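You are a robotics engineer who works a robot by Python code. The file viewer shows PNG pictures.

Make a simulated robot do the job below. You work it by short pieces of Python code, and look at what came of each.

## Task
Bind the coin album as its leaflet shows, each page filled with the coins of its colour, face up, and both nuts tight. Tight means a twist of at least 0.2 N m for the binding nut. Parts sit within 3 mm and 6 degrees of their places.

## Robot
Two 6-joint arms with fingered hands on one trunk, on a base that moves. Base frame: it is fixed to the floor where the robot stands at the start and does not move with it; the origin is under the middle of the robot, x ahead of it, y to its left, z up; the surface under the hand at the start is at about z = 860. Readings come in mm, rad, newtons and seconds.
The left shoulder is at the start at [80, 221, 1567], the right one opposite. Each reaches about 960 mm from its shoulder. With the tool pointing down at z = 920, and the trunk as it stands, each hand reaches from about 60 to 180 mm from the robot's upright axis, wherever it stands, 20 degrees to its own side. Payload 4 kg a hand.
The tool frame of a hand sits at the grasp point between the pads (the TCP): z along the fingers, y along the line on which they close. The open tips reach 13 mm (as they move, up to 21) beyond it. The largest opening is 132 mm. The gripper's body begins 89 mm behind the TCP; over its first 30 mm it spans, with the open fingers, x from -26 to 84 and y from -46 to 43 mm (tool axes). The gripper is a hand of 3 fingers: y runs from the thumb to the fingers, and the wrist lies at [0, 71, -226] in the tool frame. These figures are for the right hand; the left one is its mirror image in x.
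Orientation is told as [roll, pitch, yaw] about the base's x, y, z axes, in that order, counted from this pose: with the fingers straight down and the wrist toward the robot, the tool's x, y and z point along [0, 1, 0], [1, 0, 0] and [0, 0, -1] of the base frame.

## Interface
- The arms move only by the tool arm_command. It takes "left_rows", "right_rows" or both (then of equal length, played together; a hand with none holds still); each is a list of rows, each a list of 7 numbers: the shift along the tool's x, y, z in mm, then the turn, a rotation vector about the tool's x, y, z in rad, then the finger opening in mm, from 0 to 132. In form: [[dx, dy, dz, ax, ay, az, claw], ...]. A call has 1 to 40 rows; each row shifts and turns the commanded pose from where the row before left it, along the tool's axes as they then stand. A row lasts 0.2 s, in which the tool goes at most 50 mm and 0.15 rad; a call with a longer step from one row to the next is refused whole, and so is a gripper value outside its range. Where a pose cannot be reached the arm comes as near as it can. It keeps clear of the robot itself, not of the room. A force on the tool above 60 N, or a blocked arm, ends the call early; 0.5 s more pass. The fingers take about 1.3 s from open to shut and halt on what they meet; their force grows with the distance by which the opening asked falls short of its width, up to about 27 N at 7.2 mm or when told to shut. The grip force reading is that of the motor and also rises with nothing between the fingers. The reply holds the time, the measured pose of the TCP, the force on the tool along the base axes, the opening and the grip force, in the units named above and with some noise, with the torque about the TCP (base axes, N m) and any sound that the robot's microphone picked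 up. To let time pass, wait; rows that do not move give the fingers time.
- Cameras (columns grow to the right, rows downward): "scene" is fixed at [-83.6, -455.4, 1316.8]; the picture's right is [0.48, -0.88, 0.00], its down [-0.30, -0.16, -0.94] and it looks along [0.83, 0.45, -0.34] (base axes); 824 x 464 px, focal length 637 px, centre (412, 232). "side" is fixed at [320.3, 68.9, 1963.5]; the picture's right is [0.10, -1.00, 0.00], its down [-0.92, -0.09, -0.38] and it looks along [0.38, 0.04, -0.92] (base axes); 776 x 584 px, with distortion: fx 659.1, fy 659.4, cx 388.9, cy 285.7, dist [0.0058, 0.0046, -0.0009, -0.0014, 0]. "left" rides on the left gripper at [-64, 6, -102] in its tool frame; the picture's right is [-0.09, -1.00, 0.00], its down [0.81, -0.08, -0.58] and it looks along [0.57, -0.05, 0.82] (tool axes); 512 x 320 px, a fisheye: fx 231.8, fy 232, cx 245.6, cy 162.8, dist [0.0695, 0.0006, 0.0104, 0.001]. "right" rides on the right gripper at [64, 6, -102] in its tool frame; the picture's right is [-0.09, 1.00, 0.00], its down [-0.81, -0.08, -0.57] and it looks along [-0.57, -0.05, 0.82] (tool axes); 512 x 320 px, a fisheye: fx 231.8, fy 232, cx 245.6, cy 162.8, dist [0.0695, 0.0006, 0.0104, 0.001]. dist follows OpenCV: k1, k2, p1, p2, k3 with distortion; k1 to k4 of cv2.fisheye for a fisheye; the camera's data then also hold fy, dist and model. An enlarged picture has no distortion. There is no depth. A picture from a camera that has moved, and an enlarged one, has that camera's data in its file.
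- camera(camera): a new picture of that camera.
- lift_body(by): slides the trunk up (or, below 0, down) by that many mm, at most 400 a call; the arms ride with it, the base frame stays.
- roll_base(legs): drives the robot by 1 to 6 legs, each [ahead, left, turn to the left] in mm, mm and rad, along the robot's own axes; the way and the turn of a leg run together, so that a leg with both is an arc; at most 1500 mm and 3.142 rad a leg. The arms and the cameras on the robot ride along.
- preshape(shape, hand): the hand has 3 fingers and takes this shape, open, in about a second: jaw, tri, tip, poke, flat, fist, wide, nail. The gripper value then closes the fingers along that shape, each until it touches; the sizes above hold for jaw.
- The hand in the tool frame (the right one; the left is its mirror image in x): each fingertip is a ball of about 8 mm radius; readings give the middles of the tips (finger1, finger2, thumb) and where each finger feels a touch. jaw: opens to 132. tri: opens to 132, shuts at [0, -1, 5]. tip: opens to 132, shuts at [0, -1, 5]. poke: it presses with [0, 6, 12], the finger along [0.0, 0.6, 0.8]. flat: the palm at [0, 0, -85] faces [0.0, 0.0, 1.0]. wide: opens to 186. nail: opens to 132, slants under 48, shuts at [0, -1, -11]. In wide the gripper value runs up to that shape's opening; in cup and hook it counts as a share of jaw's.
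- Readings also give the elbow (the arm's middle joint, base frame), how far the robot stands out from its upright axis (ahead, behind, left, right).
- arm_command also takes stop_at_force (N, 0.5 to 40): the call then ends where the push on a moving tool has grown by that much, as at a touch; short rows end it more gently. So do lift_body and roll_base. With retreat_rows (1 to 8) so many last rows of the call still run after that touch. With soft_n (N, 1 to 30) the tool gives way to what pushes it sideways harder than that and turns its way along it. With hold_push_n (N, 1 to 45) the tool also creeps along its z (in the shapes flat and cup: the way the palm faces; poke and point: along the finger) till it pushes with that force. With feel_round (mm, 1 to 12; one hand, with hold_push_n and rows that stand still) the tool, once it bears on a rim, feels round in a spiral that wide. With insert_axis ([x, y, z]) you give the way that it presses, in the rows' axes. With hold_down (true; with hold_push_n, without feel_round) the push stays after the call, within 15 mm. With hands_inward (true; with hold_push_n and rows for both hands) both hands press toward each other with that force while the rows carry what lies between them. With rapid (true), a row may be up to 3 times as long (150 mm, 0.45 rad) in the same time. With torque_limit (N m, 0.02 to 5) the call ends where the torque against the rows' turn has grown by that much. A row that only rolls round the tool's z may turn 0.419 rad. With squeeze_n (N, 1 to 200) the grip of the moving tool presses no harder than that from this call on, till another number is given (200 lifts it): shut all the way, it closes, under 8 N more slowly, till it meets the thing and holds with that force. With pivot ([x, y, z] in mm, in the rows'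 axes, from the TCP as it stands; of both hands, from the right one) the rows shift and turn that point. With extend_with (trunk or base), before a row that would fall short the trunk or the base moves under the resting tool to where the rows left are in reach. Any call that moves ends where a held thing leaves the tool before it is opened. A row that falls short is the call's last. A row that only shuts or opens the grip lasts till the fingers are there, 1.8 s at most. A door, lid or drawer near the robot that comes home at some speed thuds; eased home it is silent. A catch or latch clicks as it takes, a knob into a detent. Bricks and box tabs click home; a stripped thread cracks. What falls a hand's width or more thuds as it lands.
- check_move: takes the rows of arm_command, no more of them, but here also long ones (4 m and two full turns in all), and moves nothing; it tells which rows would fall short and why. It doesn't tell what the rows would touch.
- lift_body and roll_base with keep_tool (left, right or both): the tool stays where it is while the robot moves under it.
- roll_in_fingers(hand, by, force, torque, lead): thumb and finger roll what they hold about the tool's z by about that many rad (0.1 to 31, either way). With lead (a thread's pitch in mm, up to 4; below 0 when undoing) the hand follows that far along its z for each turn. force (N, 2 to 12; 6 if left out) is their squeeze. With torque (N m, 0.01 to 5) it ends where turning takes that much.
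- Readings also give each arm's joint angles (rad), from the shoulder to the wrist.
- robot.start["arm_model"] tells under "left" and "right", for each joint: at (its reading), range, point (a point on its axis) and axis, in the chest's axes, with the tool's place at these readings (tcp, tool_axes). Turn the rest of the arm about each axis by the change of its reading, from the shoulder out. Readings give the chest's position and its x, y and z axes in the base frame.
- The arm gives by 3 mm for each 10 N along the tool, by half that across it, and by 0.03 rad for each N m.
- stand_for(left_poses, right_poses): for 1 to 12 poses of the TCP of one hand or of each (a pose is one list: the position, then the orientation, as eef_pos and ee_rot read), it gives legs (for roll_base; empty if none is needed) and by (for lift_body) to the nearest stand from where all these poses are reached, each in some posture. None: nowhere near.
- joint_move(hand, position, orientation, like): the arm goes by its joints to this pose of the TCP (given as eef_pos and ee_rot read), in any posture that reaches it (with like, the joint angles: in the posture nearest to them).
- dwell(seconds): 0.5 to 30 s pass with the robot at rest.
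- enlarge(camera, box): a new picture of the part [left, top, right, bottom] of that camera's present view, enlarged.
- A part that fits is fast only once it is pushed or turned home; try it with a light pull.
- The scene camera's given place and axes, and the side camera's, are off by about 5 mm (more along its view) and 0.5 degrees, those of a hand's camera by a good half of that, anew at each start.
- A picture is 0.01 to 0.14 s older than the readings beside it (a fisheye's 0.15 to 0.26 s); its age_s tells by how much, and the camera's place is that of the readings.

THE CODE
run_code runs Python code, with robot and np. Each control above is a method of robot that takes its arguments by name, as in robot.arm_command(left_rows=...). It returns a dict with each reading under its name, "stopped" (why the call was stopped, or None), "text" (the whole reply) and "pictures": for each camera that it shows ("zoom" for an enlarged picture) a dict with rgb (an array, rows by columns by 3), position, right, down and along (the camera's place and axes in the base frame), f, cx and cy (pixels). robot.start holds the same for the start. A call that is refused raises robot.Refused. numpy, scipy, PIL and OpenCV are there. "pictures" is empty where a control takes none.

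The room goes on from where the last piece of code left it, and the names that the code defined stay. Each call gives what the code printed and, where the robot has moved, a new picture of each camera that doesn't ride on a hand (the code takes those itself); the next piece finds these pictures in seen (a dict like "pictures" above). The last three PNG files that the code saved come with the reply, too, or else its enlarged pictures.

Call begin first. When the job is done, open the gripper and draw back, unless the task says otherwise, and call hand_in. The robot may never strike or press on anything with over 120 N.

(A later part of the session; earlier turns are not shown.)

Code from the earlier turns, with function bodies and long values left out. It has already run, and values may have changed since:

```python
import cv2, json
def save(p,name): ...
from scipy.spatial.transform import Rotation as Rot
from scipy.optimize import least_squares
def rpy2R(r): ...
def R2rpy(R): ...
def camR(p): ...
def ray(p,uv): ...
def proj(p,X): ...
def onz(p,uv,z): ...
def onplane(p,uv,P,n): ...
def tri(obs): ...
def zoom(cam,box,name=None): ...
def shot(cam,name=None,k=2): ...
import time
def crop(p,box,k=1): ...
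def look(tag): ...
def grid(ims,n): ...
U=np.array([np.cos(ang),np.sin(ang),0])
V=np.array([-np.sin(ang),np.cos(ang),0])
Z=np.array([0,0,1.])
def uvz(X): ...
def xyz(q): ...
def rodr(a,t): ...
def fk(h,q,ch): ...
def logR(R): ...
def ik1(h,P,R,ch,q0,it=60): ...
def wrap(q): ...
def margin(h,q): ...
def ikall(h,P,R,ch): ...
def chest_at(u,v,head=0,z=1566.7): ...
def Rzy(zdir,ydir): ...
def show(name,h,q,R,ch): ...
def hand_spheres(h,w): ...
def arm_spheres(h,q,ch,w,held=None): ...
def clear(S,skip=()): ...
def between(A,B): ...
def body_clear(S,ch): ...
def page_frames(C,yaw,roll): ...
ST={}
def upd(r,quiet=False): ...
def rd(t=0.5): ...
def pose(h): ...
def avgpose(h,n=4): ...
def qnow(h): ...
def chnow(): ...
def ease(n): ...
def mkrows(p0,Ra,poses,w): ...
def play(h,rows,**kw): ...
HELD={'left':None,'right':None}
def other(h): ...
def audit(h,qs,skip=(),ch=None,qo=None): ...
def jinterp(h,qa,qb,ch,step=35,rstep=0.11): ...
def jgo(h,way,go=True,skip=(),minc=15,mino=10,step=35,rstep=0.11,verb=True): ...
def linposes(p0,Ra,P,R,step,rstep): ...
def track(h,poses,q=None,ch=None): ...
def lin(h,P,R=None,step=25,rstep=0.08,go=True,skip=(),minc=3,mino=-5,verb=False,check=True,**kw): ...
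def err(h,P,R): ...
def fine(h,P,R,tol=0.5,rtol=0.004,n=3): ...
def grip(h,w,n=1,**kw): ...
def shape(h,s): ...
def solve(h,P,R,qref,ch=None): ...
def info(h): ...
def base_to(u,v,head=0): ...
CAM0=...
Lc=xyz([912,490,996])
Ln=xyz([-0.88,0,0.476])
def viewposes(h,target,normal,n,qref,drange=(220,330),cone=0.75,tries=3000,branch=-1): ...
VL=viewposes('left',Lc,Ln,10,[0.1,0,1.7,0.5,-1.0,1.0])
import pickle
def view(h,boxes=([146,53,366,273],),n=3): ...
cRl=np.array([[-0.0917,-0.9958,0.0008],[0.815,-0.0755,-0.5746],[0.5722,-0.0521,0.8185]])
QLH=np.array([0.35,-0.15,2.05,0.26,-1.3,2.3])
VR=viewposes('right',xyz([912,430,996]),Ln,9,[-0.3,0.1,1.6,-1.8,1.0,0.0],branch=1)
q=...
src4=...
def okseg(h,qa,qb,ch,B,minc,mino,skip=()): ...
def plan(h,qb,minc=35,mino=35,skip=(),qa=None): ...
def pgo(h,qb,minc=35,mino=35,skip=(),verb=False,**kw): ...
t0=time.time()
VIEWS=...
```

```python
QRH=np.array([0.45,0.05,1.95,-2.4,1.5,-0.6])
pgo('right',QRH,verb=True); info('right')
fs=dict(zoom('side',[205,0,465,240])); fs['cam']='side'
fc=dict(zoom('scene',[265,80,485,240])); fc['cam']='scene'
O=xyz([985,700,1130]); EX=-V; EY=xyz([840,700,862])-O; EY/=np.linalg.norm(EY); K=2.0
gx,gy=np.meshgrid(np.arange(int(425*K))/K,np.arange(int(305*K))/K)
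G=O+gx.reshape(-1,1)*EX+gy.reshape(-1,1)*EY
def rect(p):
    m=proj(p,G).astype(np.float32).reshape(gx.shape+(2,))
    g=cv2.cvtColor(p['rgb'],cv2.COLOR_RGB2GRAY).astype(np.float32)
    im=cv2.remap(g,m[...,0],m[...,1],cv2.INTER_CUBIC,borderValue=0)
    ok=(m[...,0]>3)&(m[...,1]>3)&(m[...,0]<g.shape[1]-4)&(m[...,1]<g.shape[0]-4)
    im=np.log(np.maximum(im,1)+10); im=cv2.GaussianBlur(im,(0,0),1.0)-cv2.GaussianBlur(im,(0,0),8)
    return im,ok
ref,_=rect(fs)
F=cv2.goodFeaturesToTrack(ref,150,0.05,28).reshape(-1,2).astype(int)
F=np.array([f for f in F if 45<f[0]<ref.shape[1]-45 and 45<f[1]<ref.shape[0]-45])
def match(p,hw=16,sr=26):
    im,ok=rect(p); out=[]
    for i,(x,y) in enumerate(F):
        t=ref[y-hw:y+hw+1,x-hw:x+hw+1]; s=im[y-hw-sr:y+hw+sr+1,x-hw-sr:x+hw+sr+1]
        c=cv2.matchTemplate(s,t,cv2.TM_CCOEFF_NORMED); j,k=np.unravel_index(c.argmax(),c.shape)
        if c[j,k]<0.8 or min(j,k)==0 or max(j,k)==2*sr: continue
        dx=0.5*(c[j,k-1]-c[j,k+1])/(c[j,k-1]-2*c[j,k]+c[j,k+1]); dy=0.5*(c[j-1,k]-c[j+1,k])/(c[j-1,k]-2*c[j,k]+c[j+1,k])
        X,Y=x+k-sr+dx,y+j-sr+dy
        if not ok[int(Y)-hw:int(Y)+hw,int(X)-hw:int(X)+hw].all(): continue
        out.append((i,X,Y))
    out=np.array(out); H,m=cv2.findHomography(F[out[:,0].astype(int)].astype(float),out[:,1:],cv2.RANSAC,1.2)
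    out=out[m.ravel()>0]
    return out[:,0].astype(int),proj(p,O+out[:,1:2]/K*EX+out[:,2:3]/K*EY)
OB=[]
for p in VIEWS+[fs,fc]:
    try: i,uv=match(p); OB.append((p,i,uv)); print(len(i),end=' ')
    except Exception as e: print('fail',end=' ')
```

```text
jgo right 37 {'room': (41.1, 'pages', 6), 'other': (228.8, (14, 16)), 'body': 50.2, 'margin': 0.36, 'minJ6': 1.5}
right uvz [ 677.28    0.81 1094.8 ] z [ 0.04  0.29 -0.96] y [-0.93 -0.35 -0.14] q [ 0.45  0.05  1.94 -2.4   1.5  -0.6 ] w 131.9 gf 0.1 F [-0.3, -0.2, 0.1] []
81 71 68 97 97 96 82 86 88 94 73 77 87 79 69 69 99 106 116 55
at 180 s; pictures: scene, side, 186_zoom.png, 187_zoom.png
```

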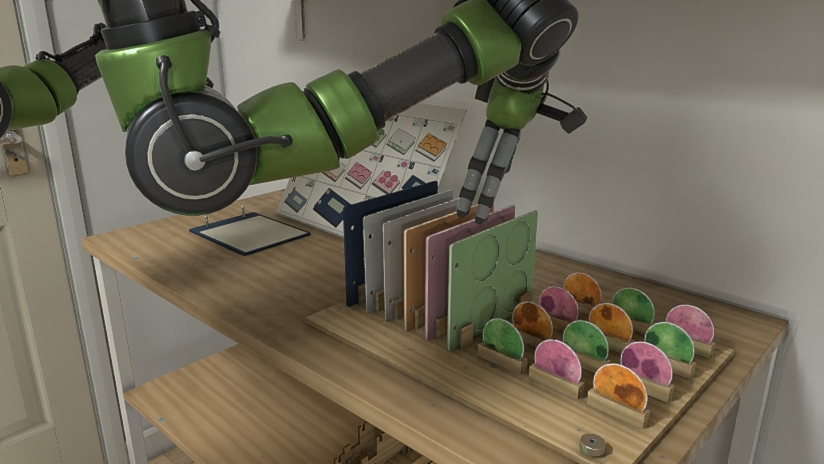

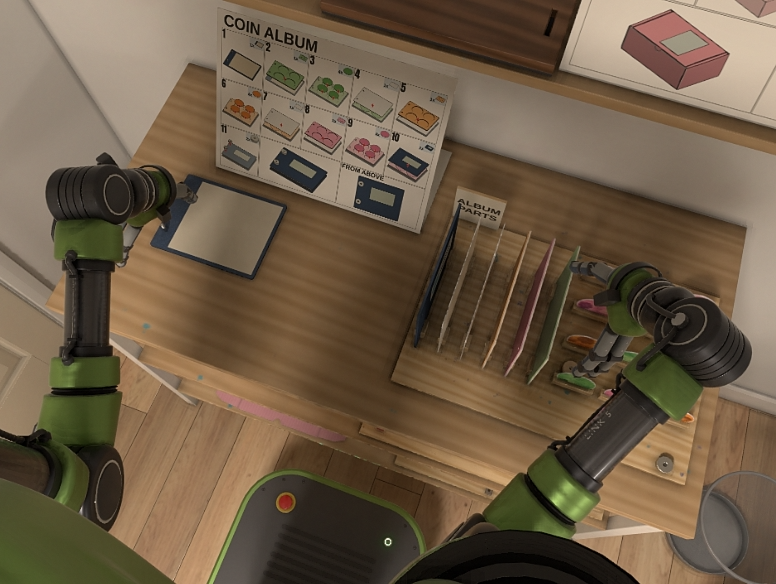

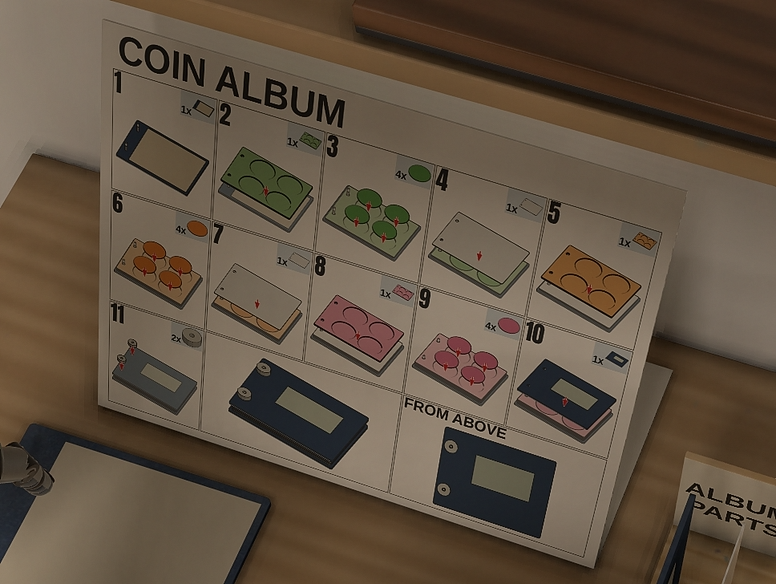

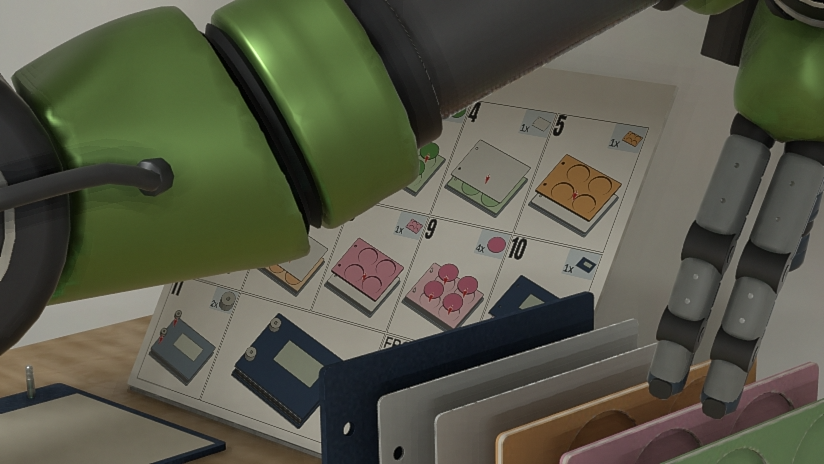

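```python
def orth(M): u_,_,v_=np.linalg.svd(M); return u_@v_
CN={'left':(np.array([-64,6,-102.]),orth(np.array([[-0.0917,-0.9958,0.0008],[0.815,-0.0755,-0.5746],[0.5722,-0.0521,0.8185]]))),
    'right':(np.array([64,6,-102.]),orth(np.array([[-0.0924,0.9957,-0.001],[-0.8148,-0.0762,-0.5747],[-0.5723,-0.0523,0.8183]])))}
def withpose(p,C,Rc):
    q=dict(p); q['position']=C; q['right'],q['down'],q['along']=Rc; return q
def rv(x): return Rot.from_rotvec(x).as_matrix()
Fuv=proj(fs,O+F[:,0:1]/K*EX+F[:,1:2]/K*EY)
def model(x,src,wo):
    side=withpose(fs,fs['position']+x[0:3],camR(fs)@rv(x[3:6]/1000)); scn=withpose(fc,fc['position']+x[6:9],camR(fc)@rv(x[9:12]/1000))
    n=np.cross(EX,EY)+EX*x[12]/1000+EY*x[13]/1000; P0=Lc+np.cross(EX,EY)*x[14]
    d=np.c_[(Fuv[:,0]-fs['cx'])/fs['f'],(Fuv[:,1]-fs['cy'])/fs['f'],np.ones(len(F))]@camR(side)
    X=side['position']+d*(((P0-side['position'])@n)/(d@n))[:,None]
    cams=[]
    for k,v in enumerate(VIEWS):
        h=v['hand']; m=x[15:21] if h=='left' else x[21:27]; e=x[30+6*k:36+6*k]
        if src=='tcp': P,R=v['P'],v['R']
        else: R=camR(v).T@CN[h][1]; P=v['position']-R@CN[h][0]
        R=rv(e[3:]/1000)@R; P=P+e[:3]+(x[27:30] if h=='right' else 0)
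        cams.append(withpose(v,P+R@(CN[h][0]+m[:3]),rv(m[3:]/1000)@CN[h][1]@R.T))
    return X,cams+[side,scn]
def resid(x,src,wo):
    X,cams=model(x,src,wo); r=[]
    for c,(p,i,uv) in zip(cams,OB): r.append((proj(c,X[i])-uv).ravel()/0.5)
    pr=np.r_[x[0:3]/6,x[3:6]/9,x[6:9]/6,x[9:12]/9,x[15:18]/4,x[18:21]/7,x[21:24]/4,x[24:27]/7,x[27:30]/wo,(x[30:].reshape(-1,6)/[.4,.4,.4,1.5,1.5,1.5]).ravel()]
    return np.concatenate(r+[pr])
SOL={}
for s in ['tcp','cam']:
    t0=time.time(); so=least_squares(resid,np.zeros(30+6*len(VIEWS)),args=(s,1.0),max_nfev=8); x=so.x; SOL[s]=x
    print(s,so.cost,time.time()-t0,'px rms',0.5*np.std(so.fun[:2*sum(len(o[1]) for o in OB)]))
    print(' side',x[:6],'scene',x[6:12],'plane',x[12:15]); print(' L',x[15:21],'R',x[21:27],'off',x[27:30]); print(' view noise rms',np.sqrt((x[30:].reshape(-1,6)**2).mean(0)))
    cov=np.linalg.inv(so.jac.T@so.jac); print(' sd',np.sqrt(np.diag(cov))[:30])
```

```text
tcp 322.7385210005407 3.4155890941619873 px rms 0.20187555380811903
 side [ 1.95  1.11  0.92 -3.08  0.27  3.73] scene [ 4.77  7.23 -6.9  -0.43  2.06  4.46] plane [13.21 27.64  4.47]
 L [-3.28  0.02 -2.61  1.63 -3.38  2.91] R [ 3.8   0.66 -2.58 -4.92 -3.32  0.24] off [ 0.46  0.17 -1.21]
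 view noise rms [0.47 0.46 0.45 0.67 0.73 0.84]
 sd [1.39 0.84 1.88 0.82 0.63 0.64 2.69 1.94 2.11 0.89 1.75 1.56 0.51 0.55 0.33 0.35 0.21 0.49 0.61 0.63 0.9  0.42 0.31 0.54 0.77 0.77 0.96 0.41 0.34 0.38]
cam 328.3199370826723 3.397404670715332 px rms 0.20187981308411806
 side [ 4.72 -0.1  -2.83 -3.8   0.1   3.77] scene [ 8.92  9.18 -7.58 -0.96  1.73  4.81] plane [13.21 28.05  3.95]
 L [-2.63 -0.59 -2.07  0.6  -2.17  1.98] R [ 2.47  0.34 -1.43 -5.51 -3.33 -0.77] off [-1.05 -0.96  0.38]
 view noise rms [0.42 0.51 0.49 0.88 0.79 0.87]
 sd [1.38 0.84 1.88 0.82 0.63 0.64 2.68 1.93 2.1  0.89 1.75 1.56 0.51 0.55 0.33 0.35 0.21 0.49 0.61 0.63 0.91 0.42 0.31 0.54 0.77 0.77 0.96 0.41 0.34 0.38]
at 180 s; pictures: none, as the robot has not moved
```

```python
def resid2(y,src):
    x=y[6:]; X,cams=model(x,src,1.0); r=[]
    for c,(p,i,uv) in zip(cams,OB):
        if 'hand' in c:
            o=0 if c['hand']=='left' else 3; c=dict(c); c['f']=c['f']*(1+y[o]/1000); c['cx']+=y[o+1]; c['cy']+=y[o+2]
        r.append((proj(c,X[i])-uv).ravel()/0.3)
    pr=np.r_[y[:6]/[20,3,3,20,3,3],x[0:3]/6,x[3:6]/9,x[6:9]/6,x[9:12]/9,x[15:18]/4,x[18:21]/7,x[21:24]/4,x[24:27]/7,x[27:30]/1.0,(x[30:].reshape(-1,6)/[.5,.5,.5,1,1,1]).ravel()]
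    return np.concatenate(r+[pr])
for s in ['tcp','cam']:
    so=least_squares(resid2,np.r_[np.zeros(6),SOL[s]],args=(s,),max_nfev=8); y=so.x; x=y[6:]
    cov=np.linalg.inv(so.jac.T@so.jac); print(s,so.cost,'intr',y[:6],np.sqrt(np.diag(cov))[:6]); print(' L',x[15:21],'R',x[21:27],'off',x[27:30],np.sqrt((x[30:].reshape(-1,6)**2).mean(0)))
    print(x[30:].reshape(-1,6))
ps=[]
for i in range(12): rd(); ps.append(np.r_[ST['left_eef_pos'],1000*np.array(ST['left_ee_rot'])])
print(np.std(ps,0))
```

```text
tcp 796.734345715478 intr [ 0.78 -0.44 -0.24  0.99 -0.24 -0.05] [0.71 0.2  0.2  0.91 0.26 0.24]
 L [-3.39  0.08 -2.73  1.25 -2.61  2.49] R [ 3.84  0.6  -2.71 -5.21 -2.94 -0.12] off [ 0.42  0.13 -1.15] [0.51 0.51 0.49 0.56 0.71 0.82]
[[-0.32  0.21  0.05 -0.28 -0.54 -0.78]
 [-0.65 -0.22 -0.04 -0.17 -0.23  0.89]
 [ 0.33  0.06 -0.68 -0.16  0.25  1.17]
 [-0.55 -1.07 -0.53  0.12 -0.48 -1.38]
 [ 0.27 -0.02  0.35 -0.1   0.62  0.53]
 [ 0.64  0.63  0.17  0.79  0.11  0.52]
 [-0.07 -0.23  0.65 -0.38 -0.33 -0.53]
 [-1.06  0.99 -0.06  0.07 -0.5  -0.41]
 [ 0.26 -0.69  0.21 -0.14  0.46 -0.41]
 [ 0.98  0.23  0.2   0.24 -0.24 -0.33]
 [ 0.38 -0.24 -0.26 -1.22  0.92 -0.02]
 [ 0.16  0.37  0.48 -0.56  1.8  -0.39]
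 [ 0.39  0.22 -0.2   0.34 -0.22 -0.09]
 [ 0.12 -0.4  -0.77 -0.9  -0.05 -1.03]
 [ 0.15  0.69  0.26  1.2  -1.51  0.04]
 [-0.49 -0.24  0.73  0.2  -0.38  1.64]
 [ 0.04  0.27  0.55 -0.61 -0.44 -0.53]
 [-0.64 -0.64 -1.08  0.19  0.76  1.36]]
cam 802.8505363549251 intr [ 1.14 -0.51 -0.17  1.08 -0.12 -0.06] [0.71 0.2  0.2  0.91 0.26 0.24]
 L [-2.93 -0.49 -2.39  0.49 -1.34  2.02] R [ 2.71  0.36 -1.82 -5.61 -3.12 -0.69] off [-0.97 -0.94  0.37] [0.48 0.55 0.54 0.84 0.66 0.78]
[[ 0.11  0.05  0.38  1.12  0.58 -0.43]
 [ 0.22 -1.15 -0.29 -1.9  -0.52 -1.58]
 [ 0.4   0.69  0.31  0.11 -0.34  0.49]
 [ 0.1  -0.45 -0.4  -0.08  0.3   0.61]
 [-0.24  0.08  0.34 -0.42  0.52 -0.38]
 [-0.16 -0.29 -0.22 -0.26  0.2   0.79]
 [ 0.16 -0.19 -1.04  0.76  0.89  0.63]
 [-0.63  0.32 -0.28 -0.45 -0.18  0.61]
 [ 0.36 -0.09  0.17  0.81 -0.55 -0.79]
 [-0.18  1.21  0.99 -0.17 -0.57  0.83]
 [-0.14 -0.08 -0.98  1.4   1.82 -0.85]
 [-0.09  0.3  -0.63 -0.66  0.05 -0.23]
 [ 0.95  0.16  0.13  0.43 -0.61  1.62]
 [-0.82 -0.8   0.52 -0.92 -0.23 -0.55]
 [ 0.21  0.29  0.03 -1.41 -0.95  0.14]
 [ 0.79  0.66  0.6   0.54  0.17  0.1 ]
 [-0.98 -0.17  0.57  0.09 -0.03 -1.06]
 [-0.16 -0.62 -0.13  0.71 -0.73  0.08]]
[0.   0.04 0.   0.   0.   0.  ]
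at 186 s; pictures: scene, side
```

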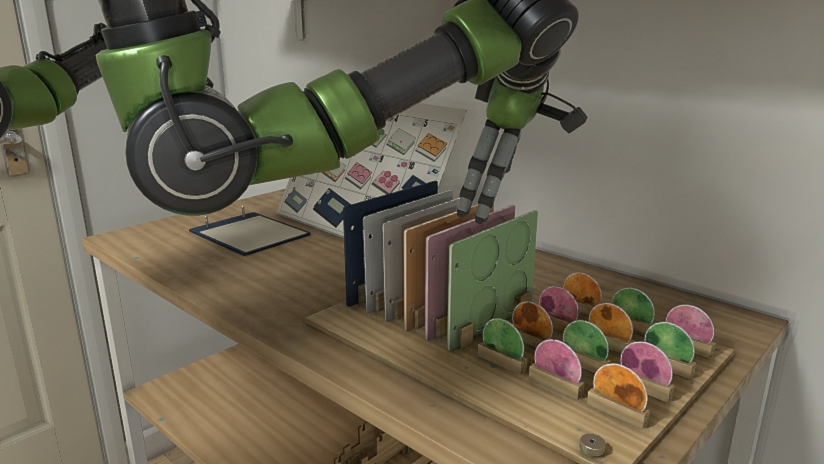

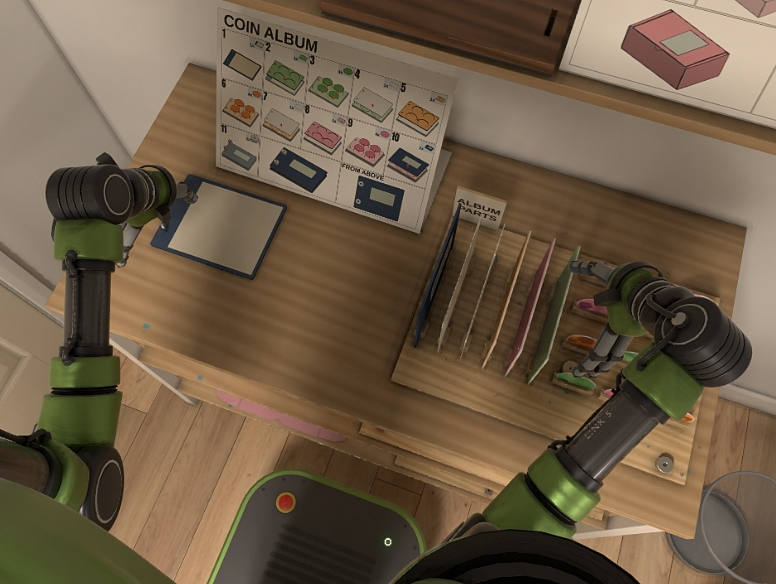

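```python
def mixpose(v):
    h=v['hand']; R2=camR(v).T@CN[h][1]; P2=v['position']-R2@CN[h][0]
    R=v['R']@rv(0.4*logR(v['R'].T@R2)); return 0.5*(v['P']+P2),R
VW0=[dict(v) for v in VIEWS]
for v in VIEWS: v['P'],v['R']=mixpose(v)
so=least_squares(resid,SOL['tcp'],args=('tcp',1.0),max_nfev=8); XC=so.x; print(so.cost,XC[:30],np.sqrt((XC[30:].reshape(-1,6)**2).mean(0)))
MOUNT={'left':(CN['left'][0]+XC[15:18],rv(XC[18:21]/1000)@CN['left'][1]),'right':(CN['right'][0]+XC[21:24],rv(XC[24:27]/1000)@CN['right'][1])}
FIX={'side':(fs['position']+XC[0:3],camR(fs)@rv(XC[3:6]/1000)),'scene':(fc['position']+XC[6:9],camR(fc)@rv(XC[9:12]/1000))}
pickle.dump((MOUNT,FIX,CN),open('cal.pk','wb'))
def snap(cam,box=None,name=None):
    p=dict(zoom(cam,[int(round(b)) for b in box]) if box is not None else shot(cam)); p['cam']=cam
    if cam in FIX: p=withpose(p,*FIX[cam])
    else:
        p['hand']=cam; p['P'],p['R']=pose(cam); P,R=mixpose(p); p['P'],p['R']=P,R
        p=withpose(p,P+R@MOUNT[cam][0],MOUNT[cam][1]@R.T); p['tips']=np.array(ST[cam+'_fingertips'])
    if name: save(p,name)
    return p
def fullcam(cam):
    if cam in FIX: return withpose(robot.start['pictures'][cam],*FIX[cam])
    P,R=pose(cam); return dict(position=P+R@MOUNT[cam][0],right=(MOUNT[cam][1]@R.T)[0],down=(MOUNT[cam][1]@R.T)[1],along=(MOUNT[cam][1]@R.T)[2],f=231.8,fy=232.0,cx=245.6,cy=162.8,dist=np.array([0.0695,0.0006,0.0104,0.001]),model='fisheye')
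SZ={'left':(512,320),'right':(512,320),'scene':(824,464),'side':(776,584)}
def snapat(cam,X,pad=12,name=None,minsz=0):
    uv=proj(fullcam(cam),X); lo=uv.min(0)-pad; hi=uv.max(0)+pad; c=(lo+hi)/2; s=np.maximum((hi-lo)/2,minsz/2); W,H=SZ[cam]
    lo=np.maximum(c-s,0); hi=np.minimum(c+s,[W,H])
    return snap(cam,[lo[0],lo[1],hi[0],hi[1]],name)
def draw(p,curves=(),pts=(),k=1,col=(255,0,0)):
    im=cv2.resize(p['rgb'],None,fx=k,fy=k,interpolation=cv2.INTER_CUBIC).copy()
    for c in curves:
        uv=(proj(p,c)+0.5)*k-0.5
        for q in uv:
            if np.abs(q).max()<1e4: cv2.circle(im,(int(round(q[0])),int(round(q[1]))),1,col,-1)
    for X in pts:
        q=(proj(p,X)[0]+0.5)*k-0.5; cv2.drawMarker(im,(int(round(q[0])),int(round(q[1]))),(0,255,255),cv2.MARKER_CROSS,9,1)
    return im
def circ(C,n,r,N=48):
    n=np.array(n,float); n/=np.linalg.norm(n); a=np.cross(n,[0.3,0.5,0.81]); a/=np.linalg.norm(a); b=np.cross(n,a); t=np.arange(N)*2*np.pi/N
    return C+r*(np.cos(t)[:,None]*a+np.sin(t)[:,None]*b)
grip('left',40); grip('right',40); rd(); ims=[]
for h in ['left','right']:
    p=snap(h,[170,80,330,240]); tips=p['P']+p['tips']@p['R'].T
    ims.append(draw(p,[circ(t,t-p['position'],8,30) for t in tips],tips,k=1.5))
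save(np.hstack(ims),'a.png')
```

```text
303.46617500607476 [ 3.25  0.49 -0.92 -3.45  0.23  3.77  6.77  8.17 -7.26 -0.71  1.93  4.64 13.21 27.81  4.21 -2.97 -0.27 -2.35  1.2  -2.89  2.48  3.14  0.5  -2.02 -5.19 -3.31
 -0.22 -0.3  -0.4  -0.41] [0.33 0.41 0.34 0.47 0.56 0.61]
at 191 s; pictures: scene, side, a.png
```

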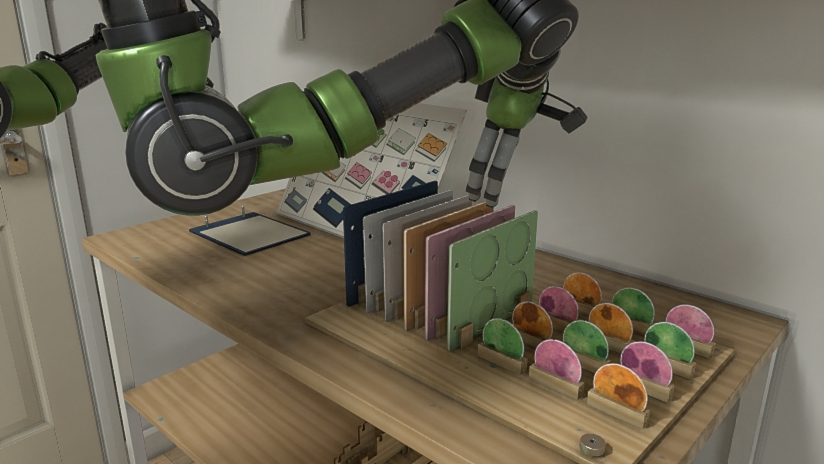

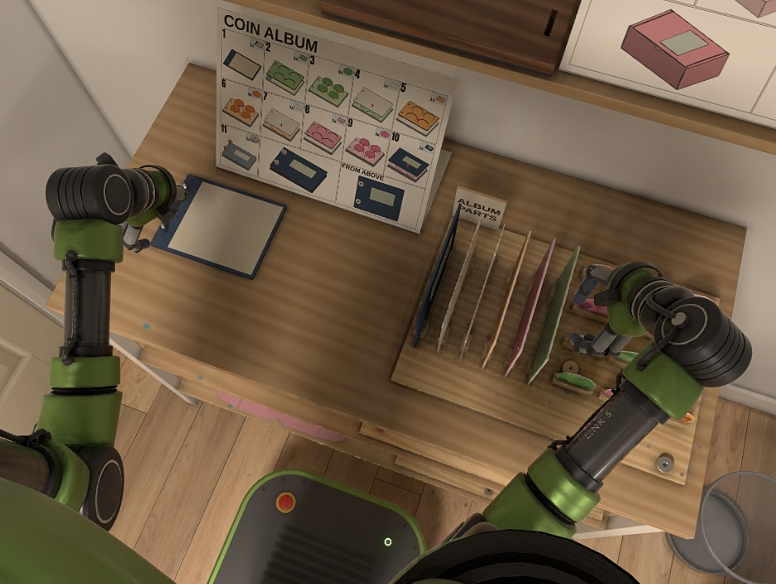

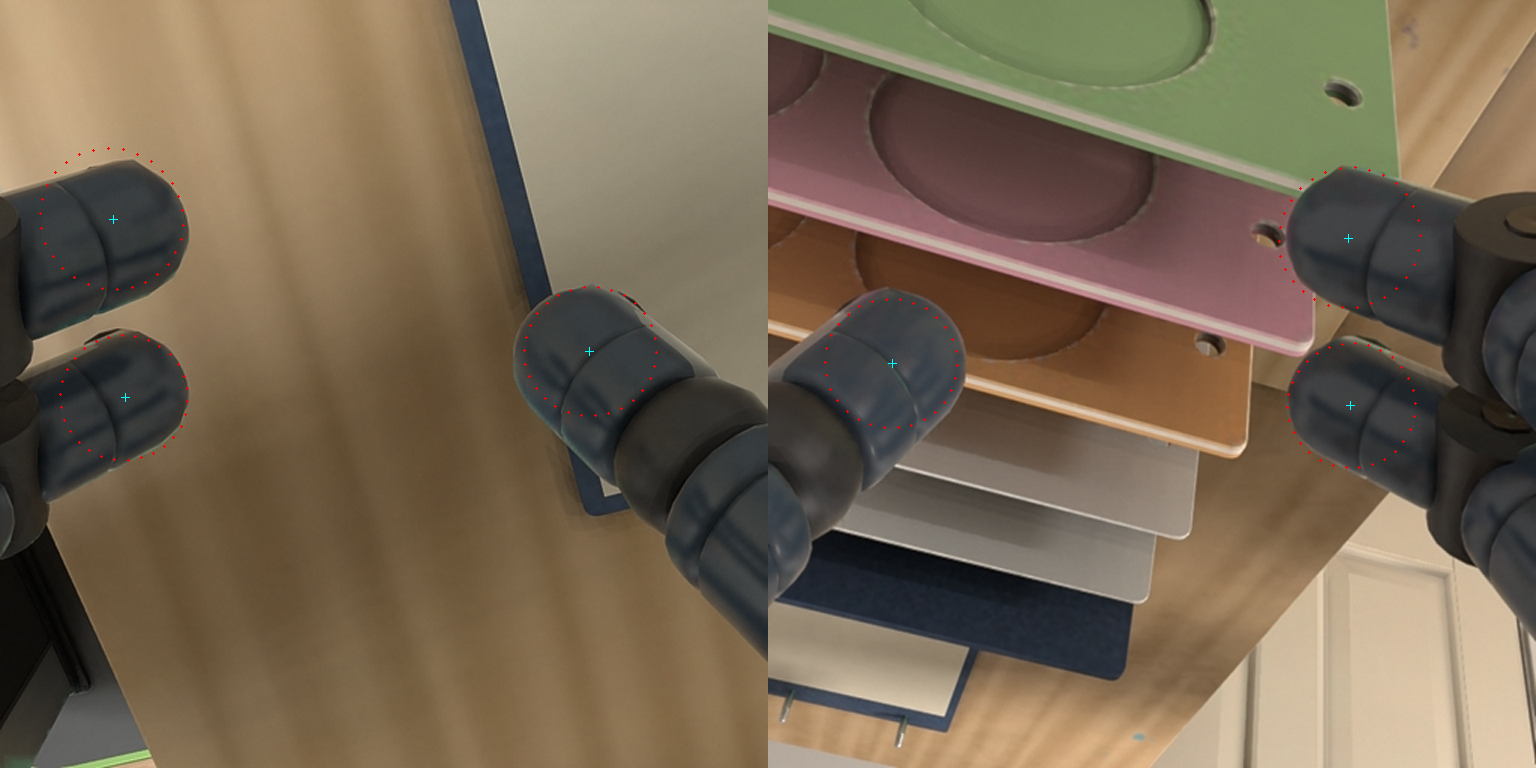

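```python
def campose(h,C,target,up):
    al=xyz(target)-xyz(C); al/=np.linalg.norm(al); dn=-xyz(up)*1.0; dn=dn-al*(dn@al); dn/=np.linalg.norm(dn)
    Rc=np.array([np.cross(dn,al),dn,al]); R=Rc.T@MOUNT[h][1]; return xyz(C)-R@MOUNT[h][0],R
def bestview(h,C,target,qref,branch,minc=25):
    best=None
    for a_ in np.arange(0,6.28,0.26):
        al=np.array(target,float)-C; al/=np.linalg.norm(al); e1=np.cross(al,[0.1,0.2,1]); e1/=np.linalg.norm(e1); e2=np.cross(al,e1)
        P,R=campose(h,C,target,np.cos(a_)*e1+np.sin(a_)*e2)
        for q in ikall(h,P,R,chnow()):
            if margin(h,q).min()<0.12 or q[4]*branch<0.3: continue
            au=audit(h,[q])
            if au['room'][0]<minc or au['other'][0]<30 or au['body']<10: continue
            c=np.linalg.norm(q-qref)
            if best is None or c<best[0]: best=(c,q)
    return None if best is None else best[1]
grip('right',132); grip('left',132)
GP=[]
box=xyz([[u,15,z] for u in (620,826) for z in (870,1030)])
for C in [(720,-190,1080),(600,-170,1060),(700,-60,1220)]:
    q=bestview('right',np.array(C),(722,15,960),qnow('right'),1); print(C,q)
    if q is None: continue
    pgo('right',q); rd(); GP.append(snapat('right',box,5))
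GP.append(snapat('scene',box,5))
AP=[]
box=xyz([[u,v,870] for u in (640,810) for v in (528,745)])
for C in [(720,700,1090),(560,600,1040)]:
    q=bestview('left',np.array(C),(725,650,870),qnow('left'),-1); print(C,q)
    if q is None: continue
    pgo('left',q); rd(); AP.append(snapat('left',box,5))
save(grid([p['rgb'] for p in GP[:-1]+AP],3),'a.png'); save(GP[-1],'b.png')
```

```text
(720, -190, 1080) [ 0.57  0.29  1.4  -2.46  1.33 -0.47]
(600, -170, 1060) [ 0.65 -0.08  1.77 -2.5   1.   -0.15]
(700, -60, 1220) [ 0.34 -0.1   2.06 -2.53  1.16 -1.23]
(720, 700, 1090) [ 0.24  0.    1.62  0.08 -0.82  2.46]
(560, 600, 1040) [ 0.43 -0.06  1.69 -0.04 -1.69 -1.03]
at 215 s; pictures: scene, side, a.png, b.png
```

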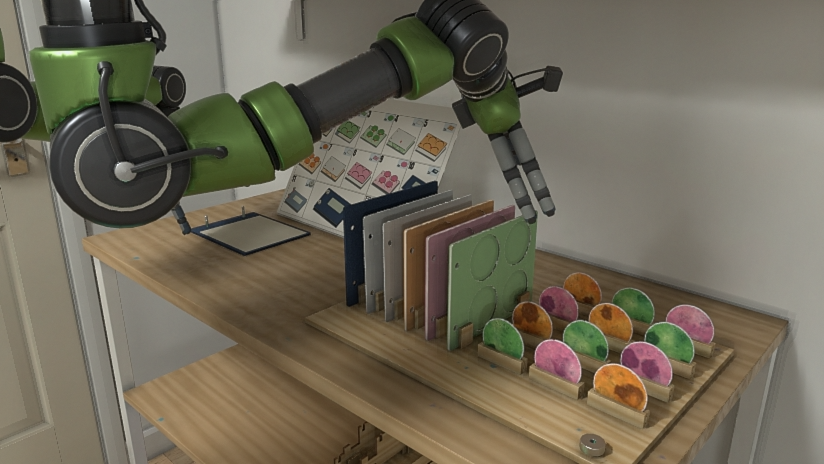

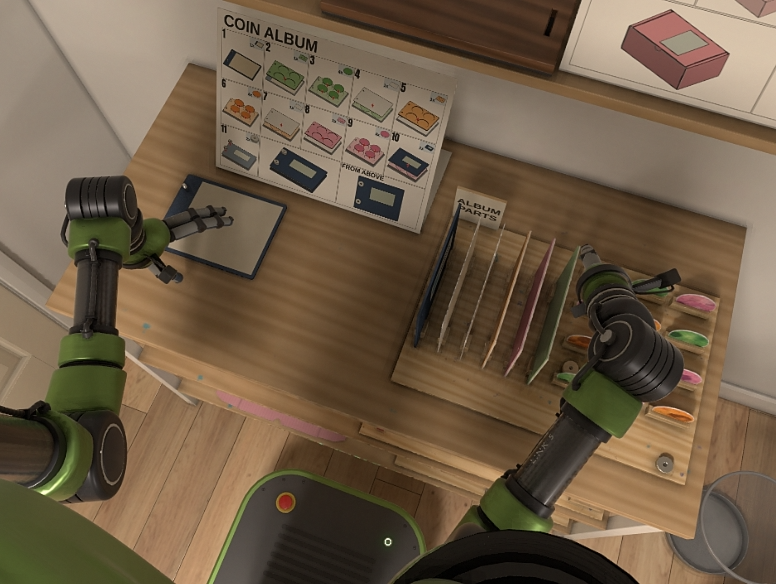

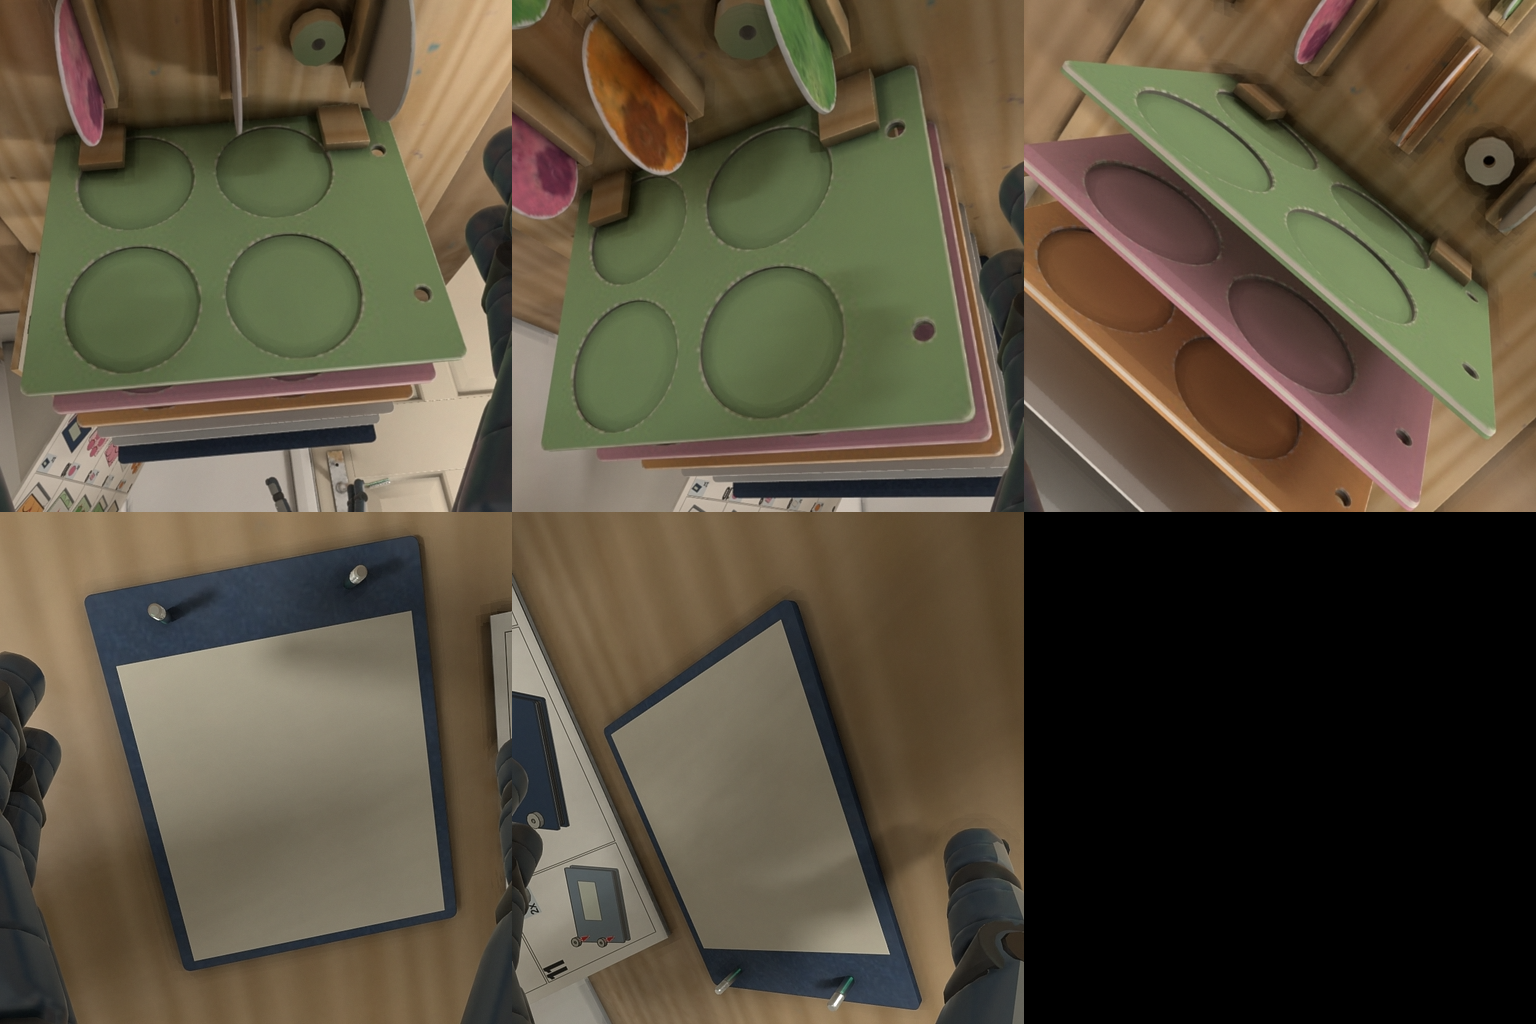

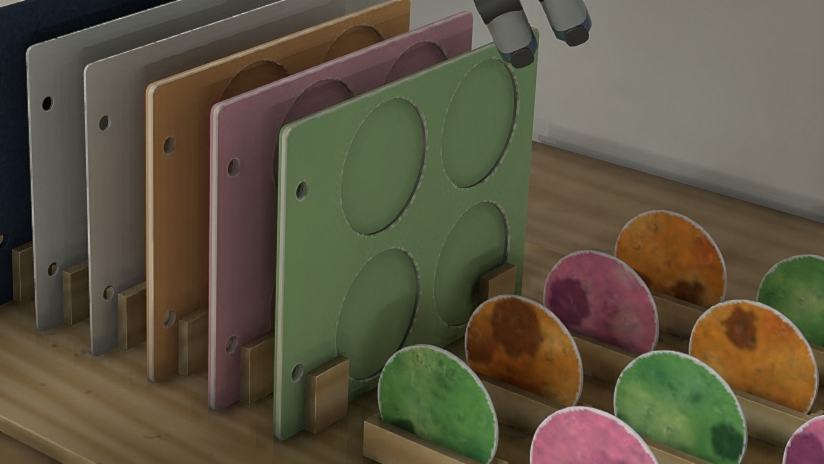

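```python
src5='''
from scipy.ndimage import map_coordinates
def edgepts(p,X,Tn,rngmm,thr=2.0,pol=None):
    if 'sm' not in p: p['sm']=cv2.GaussianBlur(p['rgb'].astype(np.float32),(0,0),0.9)
    uv=proj(p,X); t=proj(p,X+Tn*0.1)-uv; t/=np.linalg.norm(t,axis=1)[:,None]+1e-12; nrm=np.c_[-t[:,1],t[:,0]]
    dep=(X-p['position'])@np.array(p['along']); rp=max(2.5,rngmm*p['f']/np.median(np.abs(dep)))
    s=np.arange(-rp-1,rp+1.01,0.5); H,W=p['sm'].shape[:2]; prof=0
    for k in (-2,0,2):
        q=uv[:,None,:]+s[None,:,None]*nrm[:,None,:]+k*t[:,None,:]
        prof=prof+np.stack([map_coordinates(p['sm'][...,c],[q[...,1],q[...,0]],order=1,mode='nearest') for c in range(3)],-1)/3
    d=prof[:,2:]-prof[:,:-2]; g=np.linalg.norm(d,axis=2) if pol is None else np.maximum(0,d@np.array(pol,float)); ss=s[1:-1]
    gw=g*np.exp(-0.5*(ss/rp/1.0)**2); j=np.clip(gw.argmax(1),1,len(ss)-2); i=np.arange(len(X))
    a,b,c=g[i,j-1],g[i,j],g[i,j+1]; off=np.clip(0.5*(a-c)/np.minimum(a-2*b+c,-1e-6),-1,1)*0.5
    e=uv+(ss[j]+off)[:,None]*nrm
    ok=(b>thr)&(dep>10)&(uv[:,0]>3)&(uv[:,1]>3)&(uv[:,0]<W-4)&(uv[:,1]<H-4)&(j>1)&(j<len(ss)-2)
    if p.get('mask') is not None: ok&=~p['mask'](X)
    return e,nrm,ok
def efit(pics,fn,x0,sig,ranges=(4,2.5,1.5,1.0),thr=2.0,pol=None):
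    x0=np.array(x0,float); sig=np.array(sig,float); x=x0.copy()
    for rg in ranges:
        obs=[]
        for k,p in enumerate(pics):
            X,Tn=fn(x,p); obs.append(edgepts(p,X,Tn,rg,thr,pol))
        def res(y):
            r=[]
            for p,(e,n,ok) in zip(pics,obs):
                X,_=fn(y,p); r.append(((proj(p,X)-e)*n).sum(1)[ok])
            r=np.concatenate(r); fsz=max(0.8,rg*0.8)
            return np.r_[np.sign(r)*fsz*np.sqrt(np.log1p((r/fsz)**2)),(y-x0)/sig]
        so=least_squares(res,x,x_scale=np.minimum(sig,1),max_nfev=15); x=so.x
    r=so.fun[:-len(x)]; tot=sum(len(o[2]) for o in obs)
    return x,dict(inl=int((np.abs(r)<0.8).sum()),n=tot,med=round(float(np.median(np.abs(r))),2),sd=np.sqrt(np.diag(np.linalg.inv(so.jac.T@so.jac))))
def arc(c,r,N,z=0):
    t=np.arange(N)*2*np.pi/N; return np.c_[c[0]+r*np.cos(t),c[1]+r*np.sin(t),np.full(N,z)],np.c_[-np.sin(t),np.cos(t),np.zeros(N)]
def seg(a,b,N):
    a=np.array(a,float);b=np.array(b,float); return a+(b-a)*np.linspace(0,1,N)[:,None],np.tile((b-a)/np.linalg.norm(b-a),(N,1))
def rectl(x0,x1,y0,y1,z=0,m=6,N=24):
    return [seg([x0+m,y0,z],[x1-m,y0,z],N),seg([x1,y0+m,z],[x1,y1-m,z],N),seg([x1-m,y1,z],[x0+m,y1,z],N),seg([x0,y1-m,z],[x0,y0+m,z],N)]
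def place(parts,C,R): return C+np.vstack([p[0] for p in parts])@R.T,np.vstack([p[1] for p in parts])@R.T
def upd6(C,R,x): return C+R@x[:3],R@rv(x[3:6]/100)
'''
exec(src5); open('kin.py','a').write(src5)
for n,o in [('hole up',[(GP[0],(423,293)),(GP[1],(412,331)),(GP[2],(446,371)),(GP[3],(302,190))]),('hole lo',[(GP[0],(379,151)),(GP[1],(384,129)),(GP[3],(297,373))]),
            ('corner near',[(GP[0],(467,358)),(GP[1],(459,418)),(GP[3],(286,124))]),('corner far',[(GP[0],(21,391)),(GP[1],(29,449)),(GP[2],(45,62))]),
            ('pk',[(GP[0],(294,295)),(GP[1],(261,341))]),('pk',[(GP[0],(132,309)),(GP[1],(114,364))]),('pk',[(GP[0],(274,171)),(GP[1],(258,187))]),
            ('paper1',[(AP[0],(116,154)),(AP[1],(377,442))]),('paper2',[(AP[0],(412,99)),(AP[1],(192,436))]),('paper3',[(AP[0],(444,399)),(AP[1],(99,223))]),('paper4',[(AP[0],(195,448)),(AP[1],(270,107))]),
            ('postN top',[(AP[0],(156,98)),(AP[1],(322,493))]),('postF top',[(AP[0],(359,60)),(AP[1],(207,478))])]:
    X,e=tri(o); print(n,uvz(X),e)
```

```text
hole up [638.25  19.78 991.42] [0.22 0.5  0.31 0.5 ]
hole lo [637.76  19.73 901.43] [0.89 0.17 0.83]
corner near [ 627.76   20.85 1023.71] [0.18 1.09 0.98]
corner far [ 824.46   17.09 1022.28] [0.65 0.48 0.57]
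pk [698.63  24.26 984.43] [0.34 0.34]
pk [778.55  23.07 984.24] [0.77 0.77]
pk [698.72  23.94 906.43] [0.3 0.3]
paper1 [657.83 713.51 866.22] [0.35 0.35]
paper2 [804.96 713.16 866.47] [0.65 0.65]
paper3 [803.92 546.33 867.36] [0.29 0.29]
paper4 [657.71 545.49 864.38] [0.15 0.15]
postN top [686.64 732.05 887.87] [0.75 0.75]
postF top [775.61 731.33 889.68] [0.28 0.28]
at 215 s; pictures: none, as the robot has not moved
```

```python
RRACK=np.array([U,Z,-V]).T   # columns a,t,n
def pagefn_full(x,p):
    C,R=upd6(xyz([726,18,946]),RRACK,x); L,Wd,ha,ht,hr,a1,a2,t1,pr=x[6:15]
    k=p.get('idx',0)
    if k>0: C=C+x[15+3*(k-1):18+3*(k-1)]
    parts=rectl(-L,L,-Wd,Wd)[1:]+[arc((ha,s*ht),hr,16) for s in (1,-1)]+[arc((a,s*t1),pr,40) for a in (a1,a2) for s in (1,-1)]
    return place(parts,C,R)
for k,p in enumerate(GP): p['idx']=k
x,inf=efit(GP,pagefn_full,[0,0,0,0,0,0,100,77.5,-88,45,4.2,-27,53,38.5,32]+[0]*9,[5]*6+[3]*9+[0.5]*6+[1.5]*3,ranges=(2.5,1.5,1,0.8)); print(x,inf)
C,R=upd6(xyz([726,18,946]),RRACK,x); print(uvz(C),uvz(R.T))
ims=[draw(p,[pagefn_full(x,p)[0]],k=1.5) for p in GP[:2]]
RALB=np.array([-V,U,Z]).T
def albfn(x,p):
    C,R=upd6(xyz([731,643,866]),RALB,x); k=p.get('idx',0)
    if k>0: C=C+x[12:15]
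    parts=rectl(x[6],x[7],-x[8],x[8],m=3)+rectl(-x[9],x[9],-x[10],x[10])[:]
    return place(parts,C,R)
for k,p in enumerate(AP): p['idx']=k
xa,inf=efit(AP,albfn,[0,0,0,0,0,0,-70,97,73.5,103,80.5,0,0,0,0],[5]*6+[3]*6+[0.5]*3,ranges=(2.5,1.5,1,0.8)); print(xa,inf)
C,R=upd6(xyz([731,643,866]),RALB,xa); print(uvz(C),uvz(R.T))
ims+=[draw(p,[albfn(xa,p)[0]],k=1.5) for p in AP]
save(grid(ims,2),'a.png')
```

```text
[  0.6    0.85  -1.13   0.11  -0.92  -0.03  99.98  77.54 -88.06  45.03   3.6  -27.08  50.91  37.96  32.63  -0.83  -0.51  -0.27   0.23   0.01  -0.97  -0.75
  -0.46  -0.36] {'inl': 957, 'n': 1056, 'med': 0.29, 'sd': array([0.08, 0.22, 0.35, 0.08, 0.06, 0.05, 0.17, 0.15, 0.17, 0.11, 0.06, 0.09, 0.11, 0.07, 0.06, 0.2 , 0.17, 0.1 , 0.09, 0.24, 0.28, 1.11, 0.28, 0.4 ])}
[726.6   19.13 946.85] [[ 1.   -0.01 -0.  ]
 [ 0.   -0.    1.  ]
 [-0.01 -1.   -0.  ]]
[ -0.48   0.38  -0.41   0.08  -0.03  -0.13 -69.83  97.77  73.8  103.74  80.84   0.    -0.43   0.27   1.11] {'inl': 381, 'n': 384, 'med': 0.09, 'sd': array([0.16, 0.08, 0.58, 0.14, 0.15, 0.07, 0.21, 0.27, 0.2 , 0.27, 0.22, 3.  , 0.46, 0.17, 0.23])}
[731.38 643.48 865.59] [[-0. -1.  0.]
 [ 1. -0.  0.]
 [-0.  0.  1.]]
at 215 s; pictures: a.png
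```

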